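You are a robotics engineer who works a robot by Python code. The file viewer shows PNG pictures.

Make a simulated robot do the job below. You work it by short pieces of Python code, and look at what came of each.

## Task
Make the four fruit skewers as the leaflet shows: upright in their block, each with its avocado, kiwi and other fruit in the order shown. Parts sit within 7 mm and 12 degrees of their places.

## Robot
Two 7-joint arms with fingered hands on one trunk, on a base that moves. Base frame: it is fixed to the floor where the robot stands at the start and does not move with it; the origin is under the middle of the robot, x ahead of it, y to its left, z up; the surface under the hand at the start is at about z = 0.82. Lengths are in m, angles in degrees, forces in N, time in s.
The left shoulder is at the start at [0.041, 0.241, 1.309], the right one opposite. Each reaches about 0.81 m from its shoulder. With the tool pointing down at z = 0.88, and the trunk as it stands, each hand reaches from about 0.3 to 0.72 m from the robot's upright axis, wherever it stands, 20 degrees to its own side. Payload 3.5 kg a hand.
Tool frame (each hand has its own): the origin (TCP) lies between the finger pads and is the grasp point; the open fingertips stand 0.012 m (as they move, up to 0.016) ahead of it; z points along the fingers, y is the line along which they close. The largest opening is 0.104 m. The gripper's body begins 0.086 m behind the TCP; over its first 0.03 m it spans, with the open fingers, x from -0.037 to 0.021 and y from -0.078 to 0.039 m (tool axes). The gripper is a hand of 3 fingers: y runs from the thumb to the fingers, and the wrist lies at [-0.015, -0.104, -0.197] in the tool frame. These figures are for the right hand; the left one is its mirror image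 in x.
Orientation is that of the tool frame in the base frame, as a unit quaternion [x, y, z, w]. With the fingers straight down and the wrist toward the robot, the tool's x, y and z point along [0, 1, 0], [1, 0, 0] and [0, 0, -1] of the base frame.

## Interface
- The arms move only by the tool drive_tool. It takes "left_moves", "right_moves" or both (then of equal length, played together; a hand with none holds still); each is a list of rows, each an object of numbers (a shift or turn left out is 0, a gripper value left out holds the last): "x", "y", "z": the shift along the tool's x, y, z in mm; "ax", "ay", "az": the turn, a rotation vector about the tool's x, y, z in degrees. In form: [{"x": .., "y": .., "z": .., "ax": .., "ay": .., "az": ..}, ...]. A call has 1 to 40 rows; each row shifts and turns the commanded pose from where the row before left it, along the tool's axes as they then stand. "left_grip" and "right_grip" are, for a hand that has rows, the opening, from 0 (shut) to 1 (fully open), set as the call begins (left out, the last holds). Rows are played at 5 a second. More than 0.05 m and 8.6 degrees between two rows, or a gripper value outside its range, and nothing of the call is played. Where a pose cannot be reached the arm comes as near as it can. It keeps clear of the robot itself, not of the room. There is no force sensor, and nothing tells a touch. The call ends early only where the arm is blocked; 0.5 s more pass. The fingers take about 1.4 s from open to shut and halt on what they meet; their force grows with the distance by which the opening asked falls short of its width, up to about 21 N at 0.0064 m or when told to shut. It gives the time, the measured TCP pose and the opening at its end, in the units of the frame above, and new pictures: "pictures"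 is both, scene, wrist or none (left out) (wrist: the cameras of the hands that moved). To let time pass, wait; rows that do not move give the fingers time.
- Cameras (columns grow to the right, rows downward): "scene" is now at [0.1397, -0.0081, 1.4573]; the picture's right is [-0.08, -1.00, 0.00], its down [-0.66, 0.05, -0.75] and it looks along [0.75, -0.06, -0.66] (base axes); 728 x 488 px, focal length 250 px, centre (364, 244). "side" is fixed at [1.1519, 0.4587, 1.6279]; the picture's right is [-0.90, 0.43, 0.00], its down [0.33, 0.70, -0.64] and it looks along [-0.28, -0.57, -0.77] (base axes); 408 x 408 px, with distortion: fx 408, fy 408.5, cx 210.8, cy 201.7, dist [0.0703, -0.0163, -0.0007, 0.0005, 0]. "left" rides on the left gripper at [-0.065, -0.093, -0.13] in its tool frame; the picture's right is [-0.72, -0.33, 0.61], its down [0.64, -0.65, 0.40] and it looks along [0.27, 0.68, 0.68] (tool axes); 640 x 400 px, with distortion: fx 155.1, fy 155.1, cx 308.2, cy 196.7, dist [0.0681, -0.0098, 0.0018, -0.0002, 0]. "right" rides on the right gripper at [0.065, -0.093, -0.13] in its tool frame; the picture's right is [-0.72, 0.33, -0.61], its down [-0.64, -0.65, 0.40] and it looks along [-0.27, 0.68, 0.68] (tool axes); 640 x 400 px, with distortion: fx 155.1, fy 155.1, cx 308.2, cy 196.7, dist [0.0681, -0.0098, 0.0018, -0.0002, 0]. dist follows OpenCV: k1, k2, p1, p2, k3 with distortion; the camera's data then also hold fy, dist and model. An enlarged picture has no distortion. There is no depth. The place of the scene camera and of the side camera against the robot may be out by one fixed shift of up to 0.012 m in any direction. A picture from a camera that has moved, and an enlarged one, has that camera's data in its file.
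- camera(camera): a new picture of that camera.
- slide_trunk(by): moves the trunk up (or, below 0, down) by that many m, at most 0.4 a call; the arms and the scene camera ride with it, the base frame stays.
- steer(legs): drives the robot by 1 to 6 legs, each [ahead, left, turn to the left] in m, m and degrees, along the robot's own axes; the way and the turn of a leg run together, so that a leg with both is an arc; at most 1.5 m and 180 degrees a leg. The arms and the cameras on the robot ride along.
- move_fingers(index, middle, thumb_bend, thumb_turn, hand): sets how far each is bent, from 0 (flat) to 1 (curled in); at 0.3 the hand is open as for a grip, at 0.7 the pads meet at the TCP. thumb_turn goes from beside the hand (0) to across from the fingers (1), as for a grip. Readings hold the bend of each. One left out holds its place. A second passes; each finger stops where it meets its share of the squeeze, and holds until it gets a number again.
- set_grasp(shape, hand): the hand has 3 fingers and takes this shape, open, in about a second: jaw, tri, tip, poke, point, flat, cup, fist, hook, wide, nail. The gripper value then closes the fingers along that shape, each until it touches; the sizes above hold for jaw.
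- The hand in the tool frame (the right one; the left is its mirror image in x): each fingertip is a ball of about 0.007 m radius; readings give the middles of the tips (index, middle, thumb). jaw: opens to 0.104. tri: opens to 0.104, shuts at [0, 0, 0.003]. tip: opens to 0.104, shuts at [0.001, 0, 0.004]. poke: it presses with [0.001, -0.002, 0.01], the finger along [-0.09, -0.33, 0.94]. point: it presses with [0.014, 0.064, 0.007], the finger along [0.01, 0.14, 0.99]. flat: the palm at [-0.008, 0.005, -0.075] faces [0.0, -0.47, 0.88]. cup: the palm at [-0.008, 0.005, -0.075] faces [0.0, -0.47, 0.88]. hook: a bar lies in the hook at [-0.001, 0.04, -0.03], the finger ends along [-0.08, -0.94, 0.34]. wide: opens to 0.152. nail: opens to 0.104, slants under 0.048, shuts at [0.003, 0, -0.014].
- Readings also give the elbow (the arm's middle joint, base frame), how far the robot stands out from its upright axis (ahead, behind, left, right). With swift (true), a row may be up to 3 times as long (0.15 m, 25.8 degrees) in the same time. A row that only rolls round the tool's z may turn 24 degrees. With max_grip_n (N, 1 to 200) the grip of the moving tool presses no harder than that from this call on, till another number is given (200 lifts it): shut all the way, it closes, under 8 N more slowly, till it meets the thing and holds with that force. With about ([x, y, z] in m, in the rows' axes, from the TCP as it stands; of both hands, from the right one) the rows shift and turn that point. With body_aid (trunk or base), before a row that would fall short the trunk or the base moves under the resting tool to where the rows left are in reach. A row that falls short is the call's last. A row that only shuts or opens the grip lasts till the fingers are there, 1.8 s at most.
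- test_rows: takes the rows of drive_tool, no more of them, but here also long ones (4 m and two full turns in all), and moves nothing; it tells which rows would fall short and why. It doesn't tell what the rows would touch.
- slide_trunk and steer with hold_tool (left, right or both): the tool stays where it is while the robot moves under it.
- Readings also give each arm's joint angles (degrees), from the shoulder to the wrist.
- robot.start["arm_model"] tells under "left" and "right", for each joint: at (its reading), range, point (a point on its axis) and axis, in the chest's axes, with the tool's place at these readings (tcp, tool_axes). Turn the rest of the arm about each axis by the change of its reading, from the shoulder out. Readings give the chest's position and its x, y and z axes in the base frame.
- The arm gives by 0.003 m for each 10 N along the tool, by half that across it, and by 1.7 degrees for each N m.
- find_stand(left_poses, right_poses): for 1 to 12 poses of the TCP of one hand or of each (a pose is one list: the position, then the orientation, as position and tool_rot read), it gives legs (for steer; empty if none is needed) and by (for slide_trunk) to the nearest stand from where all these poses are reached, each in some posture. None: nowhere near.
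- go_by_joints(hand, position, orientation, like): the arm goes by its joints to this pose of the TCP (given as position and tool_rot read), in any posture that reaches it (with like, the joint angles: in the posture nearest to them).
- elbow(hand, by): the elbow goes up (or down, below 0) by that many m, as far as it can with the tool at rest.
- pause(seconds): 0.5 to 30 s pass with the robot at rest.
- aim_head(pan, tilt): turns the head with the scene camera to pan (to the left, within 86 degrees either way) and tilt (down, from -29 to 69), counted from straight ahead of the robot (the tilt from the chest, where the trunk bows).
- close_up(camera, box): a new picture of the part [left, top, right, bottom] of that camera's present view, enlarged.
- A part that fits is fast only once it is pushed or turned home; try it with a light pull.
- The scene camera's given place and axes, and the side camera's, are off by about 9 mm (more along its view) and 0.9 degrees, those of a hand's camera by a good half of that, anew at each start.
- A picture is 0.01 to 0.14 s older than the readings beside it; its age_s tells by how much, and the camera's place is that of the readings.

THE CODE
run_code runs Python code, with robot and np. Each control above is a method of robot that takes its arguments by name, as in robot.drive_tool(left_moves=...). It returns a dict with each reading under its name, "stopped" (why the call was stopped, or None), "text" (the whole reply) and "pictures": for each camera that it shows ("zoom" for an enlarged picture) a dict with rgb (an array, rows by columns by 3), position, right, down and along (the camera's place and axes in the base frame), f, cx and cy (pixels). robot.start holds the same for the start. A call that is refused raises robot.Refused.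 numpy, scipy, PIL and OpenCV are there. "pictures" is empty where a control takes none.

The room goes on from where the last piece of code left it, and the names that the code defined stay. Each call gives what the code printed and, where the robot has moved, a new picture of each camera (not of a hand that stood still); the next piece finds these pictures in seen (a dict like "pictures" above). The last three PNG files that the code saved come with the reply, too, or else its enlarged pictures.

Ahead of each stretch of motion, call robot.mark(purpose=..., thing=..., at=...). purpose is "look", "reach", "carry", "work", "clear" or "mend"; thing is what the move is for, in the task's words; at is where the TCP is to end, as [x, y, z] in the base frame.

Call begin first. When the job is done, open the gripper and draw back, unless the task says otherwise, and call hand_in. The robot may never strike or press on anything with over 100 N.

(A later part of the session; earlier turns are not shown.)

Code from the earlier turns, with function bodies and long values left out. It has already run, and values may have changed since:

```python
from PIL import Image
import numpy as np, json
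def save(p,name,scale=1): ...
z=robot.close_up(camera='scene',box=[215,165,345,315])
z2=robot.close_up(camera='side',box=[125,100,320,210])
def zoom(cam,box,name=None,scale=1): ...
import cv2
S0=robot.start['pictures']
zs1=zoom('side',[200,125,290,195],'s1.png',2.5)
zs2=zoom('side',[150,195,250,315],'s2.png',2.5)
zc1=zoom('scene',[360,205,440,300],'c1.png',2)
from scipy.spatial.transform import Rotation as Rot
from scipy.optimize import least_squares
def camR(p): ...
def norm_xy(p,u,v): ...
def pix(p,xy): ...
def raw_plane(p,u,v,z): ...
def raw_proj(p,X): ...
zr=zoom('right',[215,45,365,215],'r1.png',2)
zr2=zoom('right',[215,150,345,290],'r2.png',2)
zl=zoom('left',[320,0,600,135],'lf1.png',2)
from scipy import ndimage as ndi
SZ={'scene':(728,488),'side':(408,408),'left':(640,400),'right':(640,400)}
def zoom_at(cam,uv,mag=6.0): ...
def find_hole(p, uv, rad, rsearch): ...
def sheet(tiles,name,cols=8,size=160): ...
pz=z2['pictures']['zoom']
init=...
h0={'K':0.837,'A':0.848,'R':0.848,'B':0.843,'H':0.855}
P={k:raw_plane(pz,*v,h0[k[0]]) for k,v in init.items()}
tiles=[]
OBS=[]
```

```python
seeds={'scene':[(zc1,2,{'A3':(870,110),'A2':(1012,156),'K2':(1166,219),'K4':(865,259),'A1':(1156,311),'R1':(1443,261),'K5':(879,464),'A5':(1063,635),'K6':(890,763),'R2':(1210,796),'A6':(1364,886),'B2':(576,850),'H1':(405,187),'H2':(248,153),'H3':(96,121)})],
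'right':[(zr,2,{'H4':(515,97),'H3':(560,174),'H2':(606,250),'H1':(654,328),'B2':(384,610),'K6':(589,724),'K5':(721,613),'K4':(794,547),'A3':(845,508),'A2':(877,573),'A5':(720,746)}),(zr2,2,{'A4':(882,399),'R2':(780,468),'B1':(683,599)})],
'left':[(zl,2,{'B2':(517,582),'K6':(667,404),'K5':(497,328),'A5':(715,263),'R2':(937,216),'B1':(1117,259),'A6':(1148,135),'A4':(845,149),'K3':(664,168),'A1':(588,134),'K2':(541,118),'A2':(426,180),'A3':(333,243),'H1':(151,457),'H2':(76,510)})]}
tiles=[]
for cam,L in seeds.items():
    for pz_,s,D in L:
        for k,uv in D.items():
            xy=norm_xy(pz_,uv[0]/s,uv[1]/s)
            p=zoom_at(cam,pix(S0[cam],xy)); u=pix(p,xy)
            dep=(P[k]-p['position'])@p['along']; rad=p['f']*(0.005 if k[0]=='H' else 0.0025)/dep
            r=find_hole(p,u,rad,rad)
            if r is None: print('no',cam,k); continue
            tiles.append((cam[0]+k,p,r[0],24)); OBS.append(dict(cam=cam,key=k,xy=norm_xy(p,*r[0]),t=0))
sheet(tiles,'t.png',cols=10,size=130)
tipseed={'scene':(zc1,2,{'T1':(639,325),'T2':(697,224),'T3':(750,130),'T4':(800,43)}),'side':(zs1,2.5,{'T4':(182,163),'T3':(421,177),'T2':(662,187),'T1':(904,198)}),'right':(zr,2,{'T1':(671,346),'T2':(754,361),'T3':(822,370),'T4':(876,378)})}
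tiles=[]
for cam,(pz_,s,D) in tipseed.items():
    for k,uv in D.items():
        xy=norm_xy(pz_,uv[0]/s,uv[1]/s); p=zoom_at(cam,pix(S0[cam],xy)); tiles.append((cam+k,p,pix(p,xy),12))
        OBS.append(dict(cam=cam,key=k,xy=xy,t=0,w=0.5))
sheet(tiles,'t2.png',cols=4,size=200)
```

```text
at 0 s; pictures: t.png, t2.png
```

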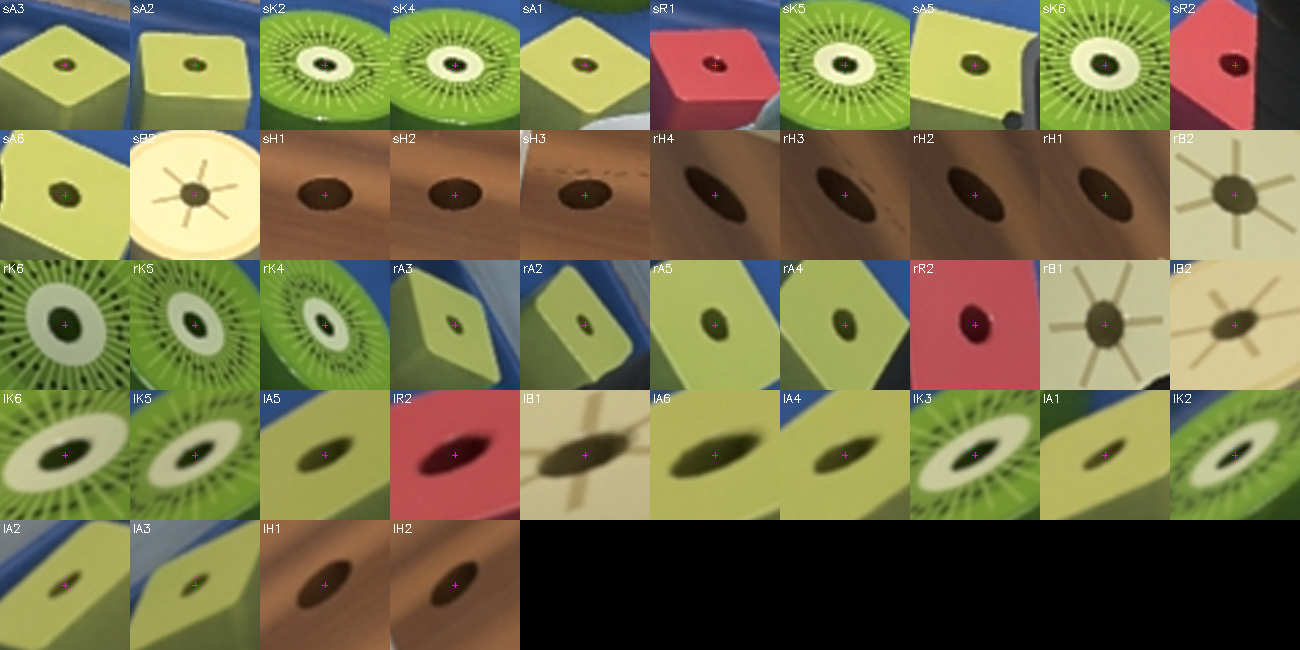

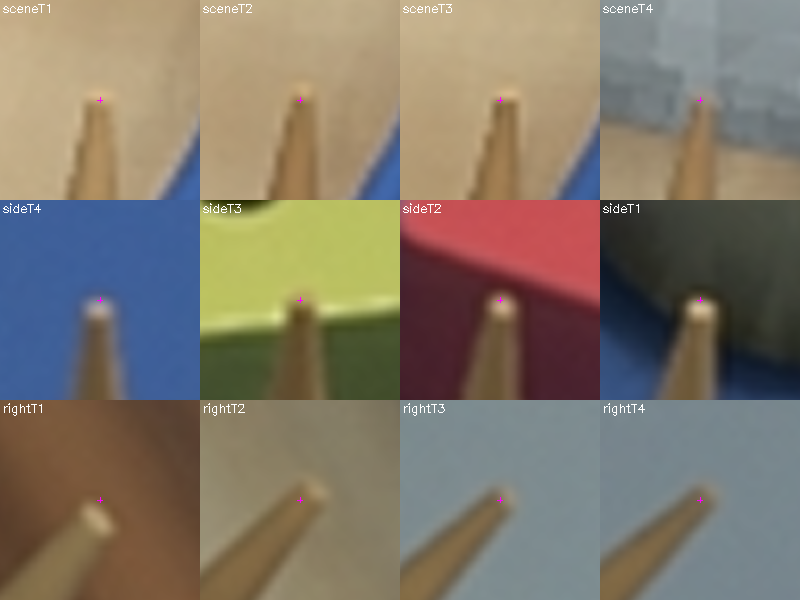

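```python
offs={'scene':{'T1':(-2,-3),'T2':(2,-8),'T3':(6,-6),'T4':(5,-3)},'side':{'T4':(-2,9),'T3':(2,-3),'T2':(2,6),'T1':(1,9)},'right':{'T1':(-3,19),'T2':(16,-8),'T3':(7,-4),'T4':(9,-6)}}
for o in OBS:
    if o['key'][0]=='T' and not o.get('fixed'):
        o['xy']=o['xy']+np.array(offs[o['cam']][o['key']])*0.12/(S0[o['cam']]['f']*6); o['fixed']=1; o['w']=0.7
for o in OBS: o['pos']=S0[o['cam']]['position'].copy(); o['R']=camR(S0[o['cam']])
for i,uv in enumerate([(904,198),(662,187),(421,177),(182,163)]): P['T%d'%(i+1)]=raw_plane(zs1,uv[0]/2.5,uv[1]/2.5,0.98)
CAMS=['scene','side','right','left']
CAL={c:np.zeros(6) for c in CAMS}
def corr(pos,R,c):
    return pos+R@c[:3], R@Rot.from_rotvec(c[3:]).as_matrix()
def BA(OBS,P,verbose=True):
    keys=sorted({o['key'] for o in OBS}); ki={k:i for i,k in enumerate(keys)}
    groups=sorted({k[0] for k in keys})
    x0=np.r_[np.concatenate([CAL[c] for c in CAMS]),np.concatenate([P[k] for k in keys])]
    def res(x):
        C={c:x[6*i:6*i+6] for i,c in enumerate(CAMS)}; X=x[24:].reshape(-1,3); r=[]
        for o in OBS:
            pos,R=corr(o['pos'],o['R'],C[o['cam']]); c=R.T@(X[ki[o['key']]]-pos)
            r+=list((c[:2]/c[2]-o['xy'])*S0[o['cam']]['f']*6/0.4*o.get('w',1))
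        for c in CAMS:
            st,sr=(0.008,0.6) if c in('scene','side') else (0.003,0.33)
            r+=list(C[c][:3]/st)+list(C[c][3:]/np.radians(sr))
        for g in groups:
            zz=np.array([X[ki[k],2] for k in keys if k[0]==g]); r+=list((zz-zz.mean())/0.0002)
        return np.array(r)
    s=least_squares(res,x0,loss='soft_l1',f_scale=2.0,x_scale=0.001)
    r=s.fun[:2*len(OBS)].reshape(-1,2)*0.4
    if verbose:
        for c in CAMS:
            m=np.array([o['cam']==c for o in OBS]); i=CAMS.index(c)
            print(c,'rms px6',np.sqrt((r[m]**2).mean()).round(2),s.x[6*i:6*i+3]*1000,np.degrees(s.x[6*i+3:6*i+6]))
    return {c:s.x[6*i:6*i+6] for i,c in enumerate(CAMS)},{k:s.x[24+3*i:27+3*i] for k,i in ki.items()},r
CAL,P,r=BA(OBS,P)
for k in P: print(k,P[k])
```

```text
scene rms px6 0.08 [-1.4318  4.2083  3.2094] [-0.6513  0.0418  0.8499]
side rms px6 0.07 [ 2.5276 10.827  -1.9714] [ 0.1487  0.341  -0.0349]
right rms px6 0.06 [-0.4103  1.4475 -1.3467] [ 0.3596 -0.4359 -0.2149]
left rms px6 0.05 [-0.5357 -2.6263  0.085 ] [ 0.1036 -0.0058  0.5513]
A1 [ 0.8337 -0.3575  0.8374]
A2 [ 0.9322 -0.3319  0.8374]
A3 [ 0.9679 -0.2834  0.8374]
A4 [ 0.6784 -0.3372  0.8374]
A5 [ 0.68   -0.2769  0.8374]
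A6 [ 0.5742 -0.3354  0.8374]
B1 [ 0.5437 -0.289   0.8332]
B2 [ 0.6131 -0.1086  0.8333]
H1 [ 0.9171 -0.089   0.8524]
H2 [ 0.9446 -0.0305  0.8524]
H3 [0.9721 0.0279 0.8524]
H4 [0.9996 0.0864 0.8524]
K1 [ 0.802  -0.4438  0.8293]
K2 [ 0.8966 -0.3842  0.8294]
K3 [ 0.7714 -0.3419  0.8293]
K4 [ 0.8846 -0.2623  0.8293]
K5 [ 0.7723 -0.2404  0.8293]
K6 [ 0.64   -0.2117  0.8293]
R1 [ 0.8511 -0.474   0.8374]
R2 [ 0.6111 -0.3017  0.8374]
T1 [ 0.6796 -0.1295  0.9821]
T2 [ 0.7235 -0.1546  0.9821]
T3 [ 0.7673 -0.1796  0.9821]
T4 [ 0.8112 -0.2046  0.9821]
at 0 s; pictures: none, as the robot has not moved
```

```python
def cpose(cam,p): return corr(np.array(p['position'],float),camR(p),CAL[cam])
def proj(cam,p,X):
    pos,R=cpose(cam,p); c=R.T@(np.array(X)-pos); return pix(p,c[:2]/c[2])
def ray(cam,p,u,v):
    pos,R=cpose(cam,p); d=R@np.r_[norm_xy(p,u,v),1]; return pos,d/np.linalg.norm(d)
def plane(cam,p,u,v,z):
    o,d=ray(cam,p,u,v); return o+d*(z-o[2])/d[2]
def tri(rays):
    A=sum(np.eye(3)-np.outer(d,d) for o,d in rays); b=sum((np.eye(3)-np.outer(d,d))@o for o,d in rays)
    X=np.linalg.solve(A,b); return X,[round(float(np.linalg.norm(np.cross(X-o,d)))*1000,2) for o,d in rays]
def vert(cam,p,u,v,xy):
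    # z at which the ray passes the vertical through xy
    o,d=ray(cam,p,u,v); t=((np.array(xy[:2])-o[:2])@d[:2])/(d[:2]@d[:2]); return (o+t*d)[2]
# block corners
Bc={'fr':plane('side',zs2,324/2.5,86/2.5,0.8524),'nr':plane('side',zs2,642/2.5,84/2.5,0.8524),'fl':plane('side',zs2,286/2.5,864/2.5,0.8524),'nl':plane('side',zs2,661/2.5,862/2.5,0.8524)}
print(Bc); print('table z',vert('side',zs2,657/2.5,935/2.5,Bc['nl']),vert('scene',zc1,427/2,351/2,Bc['nr']))
# rack
X,e=tri([ray('side',zs1,912/2.5,712/2.5),ray('scene',zc1,543/2,688/2),ray('right',zr,465/2,530/2)]);print('rack corner',X,e)
print('tray floor',vert('side',zs1,898/2.5,787/2.5,X),vert('scene',zc1,542/2,741/2,X))
zr_=X[2]
for uv in [(90,576),(908,619),(83,669),(912,712)]: print(plane('side',zs1,uv[0]/2.5,uv[1]/2.5,zr_))
print('collar top',vert('side',zs1,846/2.5,537/2.5,P['T1']),vert('scene',zc1,619/2,568/2,P['T1']))
# leaflet
pl=z['pictures']['zoom']
zs3=zoom('side',[260,130,408,408],'s3.png',2.5)
print('leaf bottom corners',plane('scene',pl,479,465,0.82),plane('scene',pl,167,310,0.82),plane('scene',pl,589,327,0.82))
print('leaf top right',tri([ray('scene',pl,545,139),ray('side',S0['side'],320.5,143)]))
for uv in [(140,95),(335,96),(385,300)]: print('table',plane('side',S0['side'],*uv,0.82))
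for uv in [(516,393),(300,315),(515,235)]: print('table',plane('scene',S0['scene'],*uv,0.82))
for uv in [(149,112),(301,119),(133,185),(309,193)]: print('tray',plane('side',S0['side'],*uv,0.825))
```

```text
{'fr': array([ 0.9481, -0.1301,  0.8524]), 'nr': array([ 0.8661, -0.0917,  0.8524]), 'fl': array([1.0504, 0.0888, 0.8524]), 'nl': array([0.9689, 0.1274, 0.8524])}
table z 0.8128843549059275 0.8137254332071611
rack corner [ 0.67   -0.1067  0.8431] [0.1, 0.62, 0.66]
tray floor 0.8175332738969882 0.8168570488170085
[ 0.8216 -0.2277  0.8431]
[ 0.6548 -0.1325  0.8431]
[ 0.836  -0.2012  0.8431]
[ 0.6698 -0.1067  0.8431]
collar top 0.8833255821863472 0.884051713745623
leaf bottom corners [0.5701 0.1047 0.82  ] [0.8007 0.4534 0.82  ] [ 0.7298 -0.0021  0.82  ]
leaf top right (array([0.6975, 0.0222, 1.08  ]), [0.28, 0.28])
table [ 0.8719 -0.6315  0.82  ]
table [ 0.3076 -0.3548  0.82  ]
table [0.6461 0.271  0.82  ]
table [ 0.3011 -0.3588  0.82  ]
table [0.5507 0.1473 0.82  ]
table [ 0.8264 -0.6492  0.82  ]
tray [ 0.8778 -0.5316  0.825 ]
tray [ 0.4733 -0.3013  0.825 ]
tray [ 1.0212 -0.2651  0.825 ]
tray [ 0.6209 -0.043   0.825 ]
at 0 s; pictures: s3.png
```

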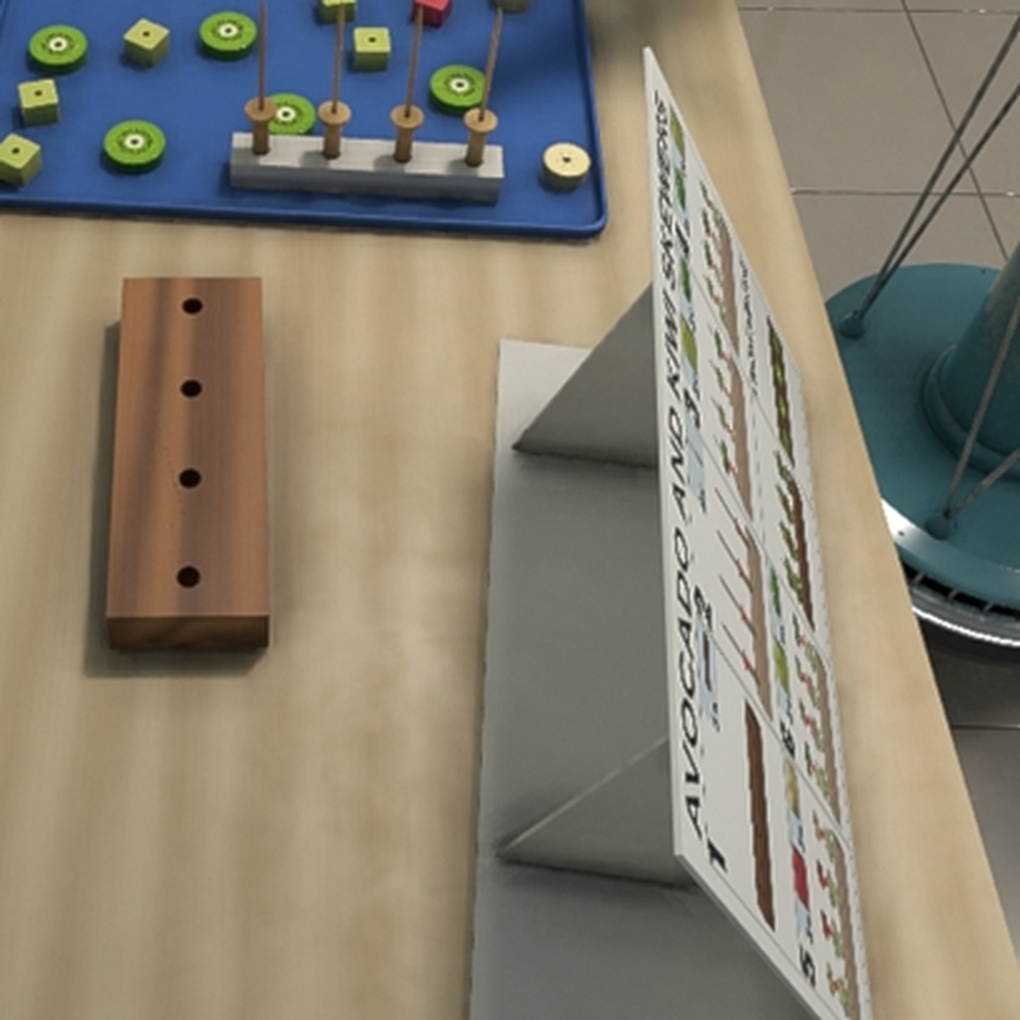

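```python
def Rdown(psi):
    a=np.radians(psi); return np.array([[-np.sin(a),np.cos(a),0],[np.cos(a),np.sin(a),0],[0,0,-1.]]).T
def pose7(p,R): return [float(v) for v in np.r_[p,Rot.from_matrix(R).as_quat()]]
def at(k,z): return np.r_[P[k][:2],z]
psiB=-25.2
sets={'block':[pose7(at('H4',0.92),Rdown(psiB)),pose7(at('H4',1.02),Rdown(psiB)),pose7(at('H1',0.92),Rdown(psiB)),pose7(at('H1',1.02),Rdown(psiB))],
'farfruit':[pose7(at('A3',0.825),Rdown(-20)),pose7(at('R1',0.825),Rdown(-30))],
'A3':[pose7(at('A3',0.825),Rdown(-20))]}
sets['all']=sets['block']+sets['farfruit']+[pose7(at('B1',0.825),Rdown(-30)),pose7(at('B2',0.825),Rdown(-30))]
for k,v in sets.items():
    r=robot.find_stand(right_poses=v); print(k,r['text'])
r=robot.find_stand(left_poses=sets['block']); print('left block',r['text'])
```

```text
block legs: [[0.375, 0.3, 0.0]]
by: -0.1
farfruit legs: [[0.225, 0.075, 0.0], [0.0, 0.0, 15.0]]
by: -0.3
A3 legs: [[0.225, 0.075, 0.0], [0.0, 0.0, 15.0]]
by: -0.3
all legs: [[0.225, 0.0, 0.0], [0.0, 0.0, 60.0]]
by: 0.0
left block legs: [[0.225, 0.0, 0.0], [0.0, 0.0, -60.0]]
by: -0.1
at 0 s; pictures: scene, side
```

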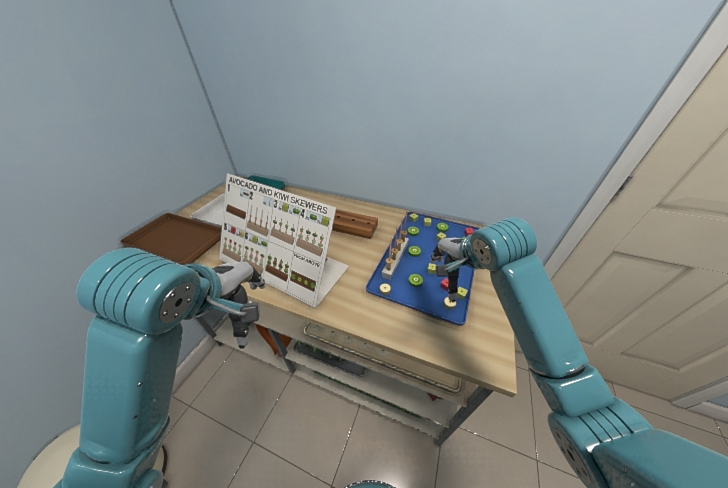

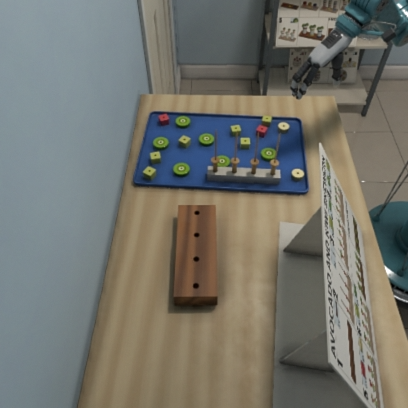

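```python
def ortho(cam,p,c,half,res=0.0002,ang=0.0):
    # top view, image right = -e2, image up = +e1 ; e1 at heading ang
    a=np.radians(ang); e1=np.array([np.cos(a),np.sin(a),0]); e2=np.array([-np.sin(a),np.cos(a),0])
    hh=np.broadcast_to(half,2); n1=int(round(2*hh[0]/res)); n2=int(round(2*hh[1]/res))
    s1=(n1/2-0.5-np.arange(n1))*res; s2=(n2/2-0.5-np.arange(n2))*res
    X=np.array(c)+s1[:,None,None]*e1+s2[None,:,None]*e2
    pos,R=cpose(cam,p); C=(X-pos)@R
    uv=pix(p,(C[...,0]/C[...,2],C[...,1]/C[...,2]))
    return cv2.remap(p['rgb'].astype(np.uint8),(uv[0]-0.5).astype(np.float32),(uv[1]-0.5).astype(np.float32),cv2.INTER_CUBIC)
YAW={};ims=[]
for k in ['A1','A2','A3','A4','A5','A6','R1','R2','K6','B2']:
    p=zoom_at('side',proj('side',S0['side'],P[k])); im=ortho('side',p,P[k],0.025)
    n=im.shape[0]; yy,xx=np.mgrid[:n,:n]; rr=np.hypot(xx-n/2+.5,yy-n/2+.5)*0.2
    col=np.median(im[(rr>5)&(rr<9)] if k[0]!='K' else im[(rr>16)&(rr<18)],0)
    m=(np.abs(im.astype(float)-col).max(2)<32)|(rr<(9 if k[0]!='K' else 17))
    m=ndi.binary_opening(m,iterations=3); lab,_=ndi.label(m); m=ndi.binary_fill_holes(lab==lab[n//2,n//2])
    cnt=max(cv2.findContours(m.astype(np.uint8),0,1)[0],key=len); rect=cv2.minAreaRect(cnt)
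    yaw=((-rect[2])+45)%90-45; YAW[k]=yaw
    print(k,np.array(rect[0]).round(1),(np.array(rect[1])*0.2).round(1),round(yaw,1))
    im=im.copy(); cv2.polylines(im,[cv2.boxPoints(rect).astype(np.int32)],True,(255,0,255),1); ims.append(im)
Image.fromarray(np.vstack([np.hstack(ims[:5]),np.hstack(ims[5:])])).save('t.png')
Image.fromarray(ortho('side',pz,[0.76,-0.27,0.83],(0.28,0.22),0.0005,-29)).save('t2.png')
zb=zoom('scene',[230,290,530,470],'base.png',1.5)
```

```text
A1 [123.5 124.2] [25.4 25.8] 31.8
A2 [124.9 123.6] [25.6 25.5] -11.6
A3 [123.2 124.5] [25.3 26. ] 33.7
A4 [124.8 123.4] [25.6 25.2] -14.4
A5 [124.2 124.4] [25.6 25.6] -25.1
A6 [126.1 125.2] [26.3 26.2] -41.1
R1 [123.4 124.2] [25.8 25.5] -3.8
R2 [123.6 124.4] [25.5 25.5] 36.3
K6 [128.8 114.6] [42.6 39.5] -37.7
B2 [125.5 125. ] [31.  31.3] -45.0
at 0 s; pictures: t.png, t2.png, base.png
```

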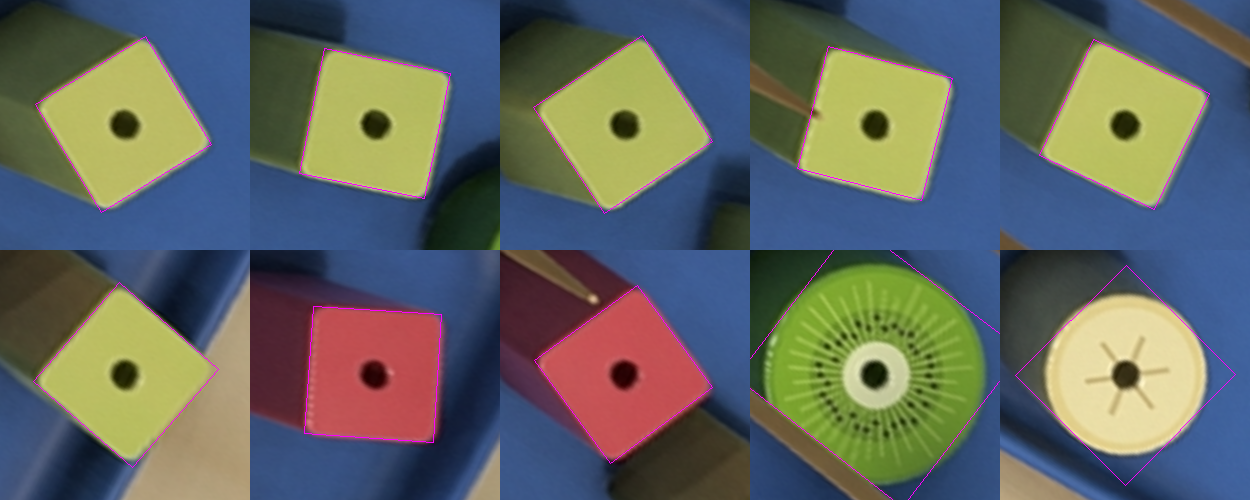

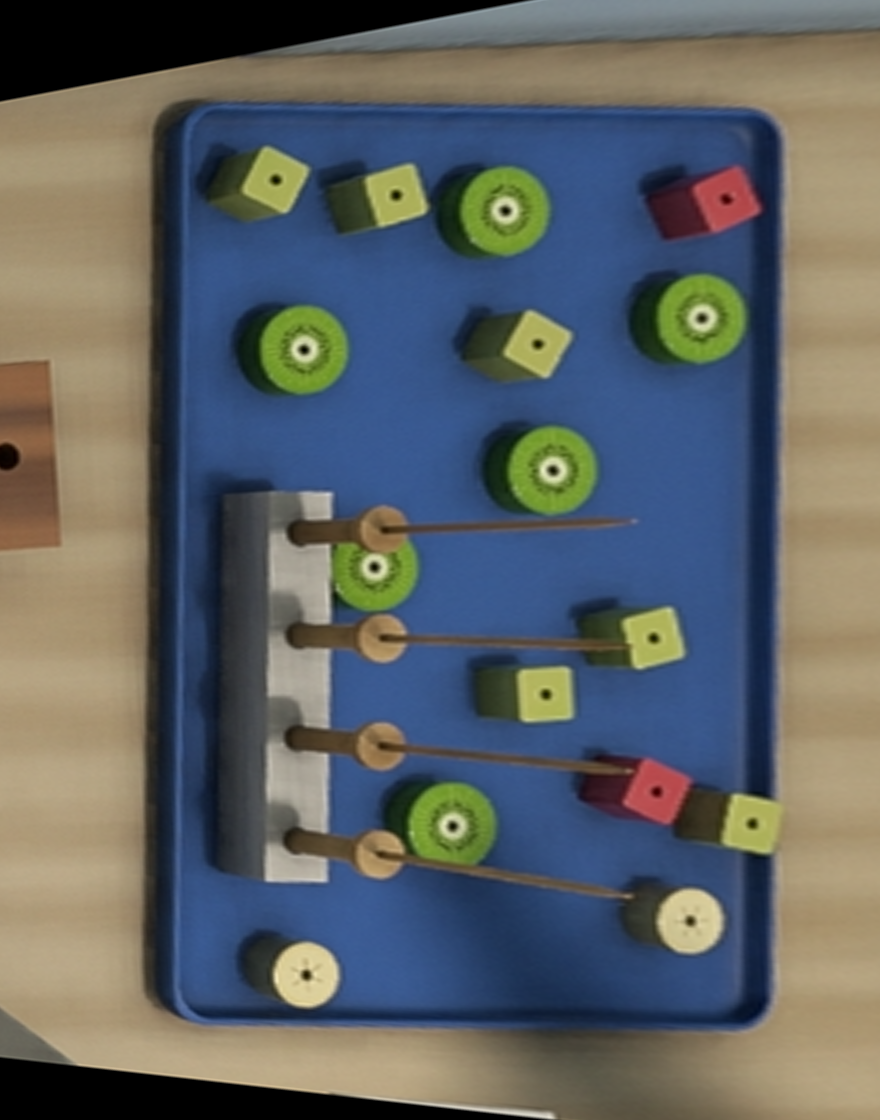

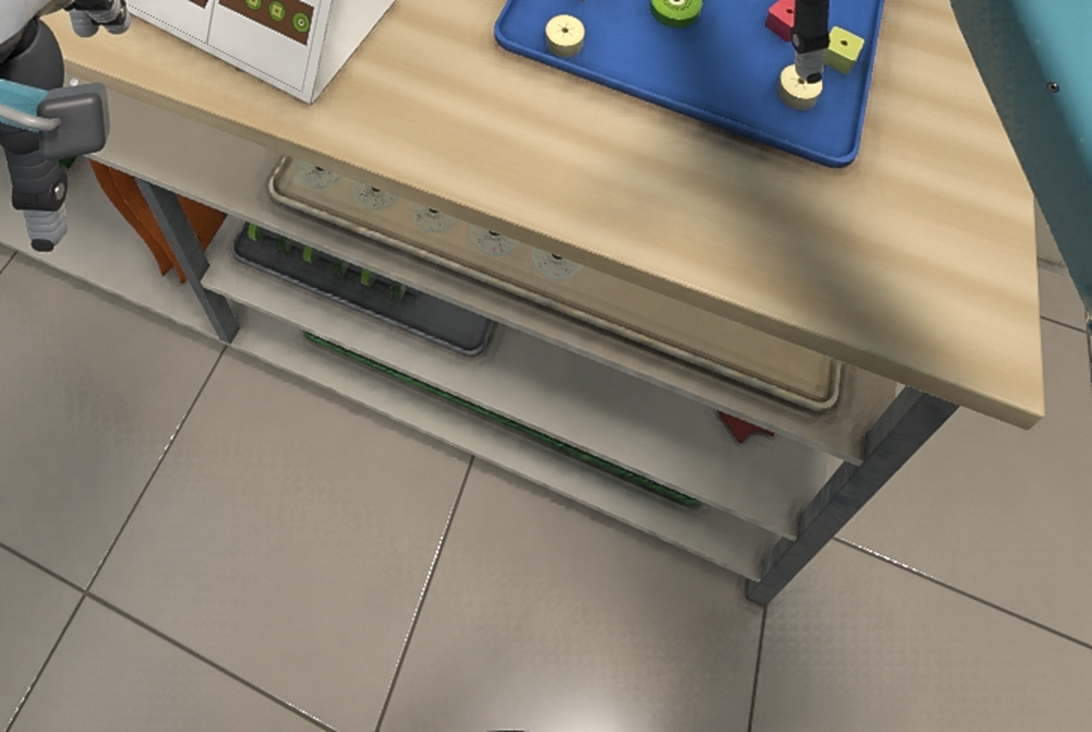

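```python
U=np.array([np.cos(np.radians(-29)),np.sin(np.radians(-29)),0]); V=np.array([-U[1],U[0],0])
uv_=lambda X:np.array([X[:2]@U[:2],X[:2]@V[:2],X[2]])
for q in [(750,598),(765,605),(228,343)]: print('leg',uv_(plane('scene',zb,q[0]/1.5,q[1]/1.5,0)))
for q in [(1044,415),(200,115)]: print('top edge',uv_(plane('scene',zb,q[0]/1.5,q[1]/1.5,0.813)))
for q in [(140,95),(80,400)]: print('back edge',uv_(plane('side',S0['side'],*q,0.813)))
LT=tri([ray('scene',pl,191,28),ray('side',zs3,676/2.5,853/2.5)]); print('leaf top left',LT,uv_(LT[0]))
LR=np.array([0.6975,0.0222,1.08]); LL=LT[0]
print('base rim',[np.hypot(*plane('side',zs3,q[0]/2.5,q[1]/2.5,0.25)[:2]).round(3) for q in [(830,305),(930,265),(920,605),(1015,640)]])
AM=robot.start['arm_model']['right']
ax=np.array(AM['axis'],float); ax/=np.linalg.norm(ax,axis=1)[:,None]; pt=np.array(AM['point']); q0=np.array(AM['at']); QR=np.array(AM['range'])
Rt0=np.array(AM['tool_axes']).T; tcp0=np.array(AM['tcp'])
def rodr(a,t):
    K=np.array([[0,-a[2],a[1]],[a[2],0,-a[0]],[-a[1],a[0],0]]); return np.eye(3)+np.sin(t)*K+(1-np.cos(t))*K@K
def fk(q):
    R=np.eye(3); t=np.zeros(3); pts=[]
    for i in range(7):
        pts.append(R@pt[i]+t)
        Ri=rodr(ax[i],np.radians(q[i]-q0[i])); t=R@(pt[i]-Ri@pt[i])+t; R=R@Ri
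    return R@tcp0+t,R@Rt0,pts
def chest(u0,v0,hd,dz=0,pitch=3.4,dx=0):
    Rz=Rot.from_euler('z',hd,degrees=True).as_matrix()
    return u0*U+v0*V+Rz@np.array([0.0213+dx,0.0017,1.311+dz]),Rz@Rot.from_euler('y',pitch,degrees=True).as_matrix()
def ik(C,p,R,qs,wq=0.02,j3=None):
    pc=C[1].T@(p-C[0]); Rc=C[1].T@R
    def f(q):
        a,b,_=fk(q); r=np.r_[(a-pc)*1000,Rot.from_matrix(b@Rc.T).as_rotvec()*300,wq*(q-qs)*0.1]
        return r
    s=least_squares(f,np.clip(qs,QR[:,0]+1,QR[:,1]-1),bounds=(QR[:,0],QR[:,1]),max_nfev=60)
    a,b,pts=fk(s.x)
    return s.x,np.linalg.norm(s.fun[:6]),C[0]+C[1]@pts[3],C[0]+C[1]@pts[5]
def segd(a,b,c,d):
    A=a+np.linspace(0,1,30)[:,None]*(b-a); B=c+np.linspace(0,1,60)[:,None]*(d-c)
    return np.linalg.norm(A[:,None]-B[None],axis=2).min()
LB=np.array([0.576,0.106,0.813])
def evalstand(C,poses):
    for name,p,R in poses:
        q,e,el,wr=ik(C,p,R,q0.copy())
        print(f'{name:8s} err {e:5.1f} q',q.round(0),'elbow',uv_(el).round(2),'leaf',round(min(segd(el,wr,LR,LL),segd(el,wr,LR,LB)),3))
poses=[('H4lo',at('H4',0.915),Rdown(psiB)),('H4hi',at('H4',1.02),Rdown(psiB)),('H3lo',at('H3',0.915),Rdown(psiB)),('H1lo',at('H1',0.915),Rdown(psiB)),
('A3',at('A3',0.825),Rdown(-56.3)),('A3b',at('A3',0.825),Rdown(33.7)),('A2',at('A2',0.825),Rdown(-11.6)),('R1',at('R1',0.825),Rdown(-3.8)),('R2',at('R2',0.825),Rdown(-53.7)),('R2b',at('R2',0.825),Rdown(36.3)),('A6',at('A6',0.825),Rdown(-41)),('B1',at('B1',0.825),Rdown(-20)),('B2',at('B2',0.825),Rdown(-25)),('B2hi',at('B2',0.95),Rdown(-25)),('T1',at('T1',0.95),Rdown(20)),('T1hi',at('T1',1.02),Rdown(20))]
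for st in [(0.17,0.20,35,-0.05),(0.17,0.12,50,-0.05)]:
    print(st); evalstand(chest(*st),poses)
```

```text
leg [ 0.4676 -0.131   0.    ]
leg [ 0.4682 -0.1496  0.    ]
leg [0.4561 0.6546 0.    ]
top edge [ 0.4405 -0.1721  0.813 ]
top edge [0.4067 0.448  0.813 ]
back edge [ 1.0712 -0.1392  0.813 ]
back edge [1.0259 0.7772 0.813 ]
leaf top left (array([0.9344, 0.3725, 1.0791]), [1.02, 1.02]) [0.6366 0.7788 1.0791]
base rim [np.float64(0.22), np.float64(0.22), np.float64(0.27), np.float64(0.268)]
(0.17, 0.2, 35, -0.05)
H4lo     err   0.0 q [ 51.  18.  -9.  55. -12. -80.  56.] elbow [0.58 0.3  1.08] leaf 0.02
H4hi     err   0.0 q [ 57.  20.  -8.  64. -11. -95.  50.] elbow [0.6  0.31 1.12] leaf 0.052
H3lo     err   0.0 q [ 38.  22.  -1.  74. -10. -86.  51.] elbow [0.58 0.25 1.05] leaf 0.049
H1lo     err   0.0 q [ 17.  26.  17.  97.  -3. -90.  40.] elbow [0.57 0.15 1.01] leaf 0.115
A3       err   0.0 q [ 25.  42.  15.  50.  -2. -67.  64.] elbow [0.63 0.14 1.06] leaf 0.216
A3b      err  11.2 q [ 39.  54.  27.  11.  59. -57. -78.] elbow [0.68 0.13 1.14] leaf 0.251
A2       err   0.0 q [  3.  43.  39.  58.  34. -52.  -2.] elbow [0.61 0.06 1.05] leaf 0.298
R1       err   0.0 q [ -4.  52.  64.  34.  56. -53. -49.] elbow [0.63 0.01 1.09] leaf 0.346
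R2       err   0.0 q [-43.  -0.  46. 129.   0. -71.  59.] elbow [ 0.33 -0.06  1.04] leaf 0.298
R2b      err   0.0 q [-31.   4.  76. 105.  69. -84. -68.] elbow [ 0.37 -0.04  1.01] leaf 0.417
A6       err   0.0 q [-52.  -5.  54. 125.  17. -54.  39.] elbow [ 0.29 -0.08  1.07] leaf 0.368
B1       err   0.0 q [-61. -10.  48. 129.  30. -40.  16.] elbow [ 0.26 -0.09  1.11] leaf 0.385
B2       err   0.0 q [-44.   9.   9. 139. -20. -75.  65.] elbow [ 0.36 -0.07  1.04] leaf 0.196
B2hi     err  84.2 q [ -27.   25.   13.  144.   -5. -105.   63.] elbow [ 0.47 -0.03  1.01] leaf 0.14
T1       err   6.6 q [ -14.    3.   58.  144.   38. -100.  -18.] elbow [0.4  0.05 0.97] leaf 0.24
T1hi     err  27.1 q [  -8.   19.   62.  144.   50. -115.   -5.] elbow [0.5  0.04 0.99] leaf 0.265
(0.17, 0.12, 50, -0.05)
H4lo     err   0.0 q [ 49.  29.  -3.  51.  -9. -80.  60.] elbow [0.59 0.29 1.1 ] leaf 0.033
H4hi     err   0.0 q [ 56.  31.  -2.  60. -10. -94.  53.] elbow [0.61 0.3  1.12] leaf 0.064
H3lo     err   0.0 q [ 34.  31.   8.  72.  -8. -87.  54.] elbow [0.6  0.24 1.05] leaf 0.058
H1lo     err   0.0 q [  9.  32.  28.  97.  -2. -91.  46.] elbow [0.59 0.13 1.01] leaf 0.123
A3       err   0.0 q [ 11.  45.  32.  52.  -2. -69.  67.] elbow [0.64 0.12 1.06] leaf 0.229
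A3b      err   3.8 q [ 19.  60.  40.  11.  69. -56. -76.] elbow [0.69 0.12 1.14] leaf 0.262
A2       err   0.0 q [ -9.  39.  58.  63.  30. -54.   1.] elbow [0.61 0.04 1.04] leaf 0.31
R1       err   0.0 q [-24.  42.  80.  45.  57. -53. -40.] elbow [ 0.62 -0.01  1.08] leaf 0.373
R2       err   0.0 q [-48.  -7.  48. 131.  -2. -73.  70.] elbow [ 0.36 -0.1   1.06] leaf 0.298
R2b      err   0.0 q [-48.  -3.  70. 109.  78. -64. -60.] elbow [ 0.38 -0.11  1.06] leaf 0.433
A6       err   0.0 q [-54. -16.  56. 128.  11. -54.  48.] elbow [ 0.31 -0.11  1.09] leaf 0.368
B1       err   0.0 q [-63. -21.  47. 131.  20. -38.  28.] elbow [ 0.28 -0.12  1.13] leaf 0.385
B2       err   0.0 q [-42.  -1.  15. 139. -23. -78.  66.] elbow [ 0.38 -0.08  1.03] leaf 0.196
B2hi     err  81.1 q [ -29.   31.   12.  144.   -3. -114.   80.] elbow [ 0.55 -0.03  1.03] leaf 0.136
T1       err  13.7 q [-23.   3.  63. 144.  39. -93.  -7.] elbow [ 0.43 -0.01  0.98] leaf 0.24
T1hi     err  34.7 q [ -11.   17.   72.  144.   47. -115.   -2.] elbow [0.51 0.03 0.99] leaf 0.265
at 0 s; pictures: none, as the robot has not moved
```

```python
SH=pt[1]
def swivel_of(C,el,wr):
    s=C[0]+C[1]@SH; n=wr-s; n/=np.linalg.norm(n)
    d=np.array([0,0,-1.]); d-=n*(d@n); d/=np.linalg.norm(d); r=np.cross(d,n)  # r: to the right
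    e=el-s; return np.degrees(np.arctan2(e@r,e@d))
def ik2(C,p,R,sw,qs):
    pc=C[1].T@(p-C[0]); Rc=C[1].T@R
    def f(q):
        a,b,pts=fk(q); M=b@Rc.T; w=0.5*np.array([M[2,1]-M[1,2],M[0,2]-M[2,0],M[1,0]-M[0,1]])
        return np.r_[(a-pc)*1000,w*300,(3-np.trace(M))*30,0.05*(swivel_of(C,C[0]+C[1]@pts[3],C[0]+C[1]@pts[5])-sw)]
    s=least_squares(f,np.clip(qs,QR[:,0]+1,QR[:,1]-1),bounds=(QR[:,0],QR[:,1]),max_nfev=40)
    a,b,pts=fk(s.x); el,wr=C[0]+C[1]@pts[3],C[0]+C[1]@pts[5]
    return s.x,np.linalg.norm(s.fun[:6]),el,wr
print(swivel_of(chest(0,0,0),np.array(robot.start['right_elbow']),chest(0,0,0)[0]+chest(0,0,0)[1]@pt[5]))
def evalstand(C,poses,sw):
    s=C[0]+C[1]@SH; print('shoulder',uv_(s))
    for name,p,R in poses:
        q,e,el,wr=ik2(C,p,R,sw,np.array([20,50,20,90,30,-70,0.]))
        print(f'{name:6s} err {e:5.1f} q',q.round(0),'sw',round(swivel_of(C,el,wr)),'d',round(np.linalg.norm(wr-s),3),'elbow',uv_(el).round(2),'leaf',round(min(segd(el,wr,LR,LL),segd(el,wr,LR,LB),segd(el,s,LR,LL)),3))
poses=[('H4lo',at('H4',0.92),Rdown(psiB)),('H4hi',at('H4',1.02),Rdown(psiB)),('H3lo',at('H3',0.92),Rdown(psiB)),('H1lo',at('H1',0.92),Rdown(psiB)),
('A3',at('A3',0.825),Rdown(-56.3)),('A2',at('A2',0.825),Rdown(-11.6)),('R1',at('R1',0.825),Rdown(-3.8)),('K2',at('K2',0.825),Rdown(-35)),('R2',at('R2',0.825),Rdown(-53.7)),('A6',at('A6',0.825),Rdown(-41)),('B1',at('B1',0.825),Rdown(-30)),('B2',at('B2',0.825),Rdown(-25)),('B2hi',at('B2',0.90),Rdown(-25)),('T1',at('T1',0.95),Rdown(20)),('T1hi',at('T1',1.0),Rdown(20))]
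for st,sw in [((0.17,0.28,15,0.0),60),((0.17,0.28,15,0.0),30),((0.15,0.2,30,-0.03),60)]:
    print(st,sw); evalstand(chest(*st),poses,sw)
r=robot.test_rows(right_moves=[{'z':-20},{'x':50}]); print(r['text'])
```

```text
19.409858698175164
(0.17, 0.28, 15, 0.0) 60
shoulder [0.3656 0.1369 1.3098]
H4lo   err   0.0 q [ 67.   9. -61.  31.  21. -62.  70.] sw 60 d 0.575 elbow [0.58 0.31 1.19] leaf 0.087
H4hi   err   0.0 q [ 72.  17. -59.  50.  25. -79.  69.] sw 60 d 0.549 elbow [0.61 0.28 1.21] leaf 0.141
H3lo   err   0.0 q [ 57.  25. -56.  58.  19. -72.  72.] sw 60 d 0.535 elbow [0.61 0.23 1.15] leaf 0.091
H1lo   err   0.0 q [ 37.  43. -38.  84.  19. -74.  66.] sw 60 d 0.471 elbow [0.61 0.1  1.13] leaf 0.137
A3     err  19.9 q [ 56.  31. -38.  12.  15. -42.  70.] sw 54 d 0.583 elbow [0.62 0.19 1.16] leaf 0.178
A2     err   7.0 q [ 47.  40.  -6.  12.  54. -30. -28.] sw 36 d 0.583 elbow [0.63 0.13 1.16] leaf 0.247
R1     err  38.2 q [ 35.  50.  30.  12.  55. -41. -64.] sw 17 d 0.583 elbow [0.62 0.04 1.17] leaf 0.318
K2     err   0.0 q [ 36.  46. -19.  26.  39. -32.  25.] sw 60 d 0.578 elbow [0.61 0.08 1.14] leaf 0.281
R2     err   0.0 q [-37.  21.  27. 114.  -1. -63.  65.] sw 60 d 0.366 elbow [ 0.33 -0.06  1.08] leaf 0.298
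A6     err   0.0 q [-39.  11.  42. 111.  16. -50.  31.] sw 60 d 0.376 elbow [ 0.29 -0.05  1.08] leaf 0.368
B1     err   0.0 q [-42.   1.  43. 117.  24. -46.  11.] sw 60 d 0.351 elbow [ 0.24 -0.02  1.08] leaf 0.367
B2     err   0.0 q [-33.  37. -12. 126. -16. -70.  80.] sw 60 d 0.315 elbow [ 0.4  -0.08  1.1 ] leaf 0.196
B2hi   err   0.0 q [-36.  40.  -5. 141.  -9. -81.  75.] sw 60 d 0.248 elbow [ 0.41 -0.09  1.11] leaf 0.209
T1     err   0.0 q [-33.  39.  26. 133.  43. -65.   6.] sw 60 d 0.286 elbow [ 0.42 -0.08  1.11] leaf 0.24
T1hi   err   0.0 q [-33.  43.  33. 138.  49. -72.  10.] sw 60 d 0.26 elbow [ 0.44 -0.09  1.13] leaf 0.258
(0.17, 0.28, 15, 0.0) 30
shoulder [0.3656 0.1369 1.3098]
H4lo   err   0.0 q [ 61.   4. -31.  31.  -4. -63.  61.] sw 30 d 0.575 elbow [0.56 0.32 1.17] leaf 0.074
H4hi   err   0.0 q [ 63.   9. -30.  50.  -0. -82.  56.] sw 30 d 0.549 elbow [0.58 0.3  1.18] leaf 0.106
H3lo   err   0.0 q [ 47.  15. -26.  58.  -2. -74.  56.] sw 30 d 0.535 elbow [0.57 0.25 1.12] leaf 0.055
H1lo   err   0.0 q [ 28.  26.  -9.  84.   2. -78.  45.] sw 30 d 0.471 elbow [0.55 0.14 1.07] leaf 0.115
A3     err  19.9 q [ 56.  30. -35.  11.  12. -42.  69.] sw 30 d 0.583 elbow [0.62 0.2  1.16] leaf 0.177
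A2     err   7.0 q [ 47.  40.  -5.  12.  54. -30. -29.] sw 29 d 0.583 elbow [0.63 0.13 1.16] leaf 0.247
R1     err  38.2 q [ 35.  50.  34.  12.  52. -42. -65.] sw 11 d 0.583 elbow [0.62 0.04 1.17] leaf 0.318
K2     err   0.0 q [ 36.  40.  10.  26.  19. -36.  14.] sw 30 d 0.578 elbow [0.61 0.1  1.13] leaf 0.265
R2     err   0.0 q [-23.   1.  42. 114.  -2. -63.  36.] sw 30 d 0.366 elbow [0.3  0.04 1.03] leaf 0.298
A6     err   0.0 q [-21.  -4.  59. 111.  18. -57.   1.] sw 30 d 0.376 elbow [0.29 0.06 1.03] leaf 0.36
B1     err   0.0 q [-30. -10.  55. 117.  28. -53. -10.] sw 40 d 0.351 elbow [0.24 0.05 1.05] leaf 0.367
B2     err   0.0 q [-35.  11.   5. 126. -16. -62.  51.] sw 30 d 0.315 elbow [ 0.29 -0.02  1.06] leaf 0.196
B2hi   err   0.0 q [-35.  13.   8. 141. -11. -76.  46.] sw 30 d 0.248 elbow [ 0.3  -0.03  1.06] leaf 0.209
T1     err   0.0 q [-18.  16.  33. 133.  39. -84. -16.] sw 30 d 0.286 elbow [0.37 0.01 1.03] leaf 0.24
T1hi   err   0.0 q [-15.  20.  36. 138.  43. -93. -10.] sw 30 d 0.26 elbow [0.4  0.01 1.04] leaf 0.258
(0.15, 0.2, 30, -0.03) 60
shoulder [0.3759 0.1124 1.2798]
H4lo   err   0.0 q [ 69.  20. -56.  28.  22. -65.  70.] sw 60 d 0.577 elbow [0.58 0.31 1.17] leaf 0.082
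H4hi   err   0.0 q [ 74.  27. -55.  46.  26. -81.  68.] sw 60 d 0.557 elbow [0.61 0.28 1.2 ] leaf 0.135
H3lo   err   0.0 q [ 56.  35. -48.  59.  21. -76.  73.] sw 60 d 0.534 elbow [0.62 0.22 1.14] leaf 0.092
H1lo   err   0.0 q [ 29.  51. -23.  86.  20. -80.  68.] sw 60 d 0.463 elbow [0.63 0.09 1.11] leaf 0.14
A3     err   4.2 q [ 52.  40. -16.  12.   4. -48.  68.] sw 42 d 0.583 elbow [0.64 0.18 1.15] leaf 0.185
A2     err   0.0 q [ 20.  53.  -1.  38.  53. -37.   1.] sw 60 d 0.567 elbow [0.62 0.06 1.12] leaf 0.3
R1     err  12.3 q [ 21.  57.  57.  12.  45. -46. -61.] sw 10 d 0.583 elbow [0.63 0.03 1.15] leaf 0.327
K2     err   0.0 q [  8.  53.  10.  48.  30. -45.  38.] sw 60 d 0.553 elbow [0.61 0.02 1.1 ] leaf 0.322
R2     err   0.0 q [-42.  13.  36. 122.  -1. -71.  69.] sw 60 d 0.332 elbow [ 0.35 -0.09  1.06] leaf 0.298
A6     err   0.0 q [-43.   0.  50. 120.  13. -56.  37.] sw 60 d 0.338 elbow [ 0.29 -0.08  1.06] leaf 0.368
B1     err   0.0 q [-44. -11.  51. 127.  19. -51.  18.] sw 60 d 0.313 elbow [ 0.24 -0.05  1.06] leaf 0.367
B2     err   0.0 q [-36.  36.  -6. 132. -14. -81.  87.] sw 60 d 0.288 elbow [ 0.46 -0.09  1.07] leaf 0.196
B2hi   err  11.3 q [-36.  40.   1. 144.  -7. -93.  83.] sw 60 d 0.235 elbow [ 0.48 -0.09  1.08] leaf 0.201
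T1     err   0.0 q [-39.  34.  38. 138.  41. -70.  15.] sw 60 d 0.261 elbow [ 0.46 -0.11  1.09] leaf 0.24
T1hi   err   0.0 q [-39.  39.  47. 143.  49. -77.  19.] sw 60 d 0.239 elbow [ 0.48 -0.11  1.1 ] leaf 0.258
every row is in reach
right fingertips at the last pose, as now bent (base frame): [[0.563, -0.165, 1.015], [0.564, -0.182, 1.014], [0.446, -0.171, 1.016]]
at 0 s; pictures: scene, side
```

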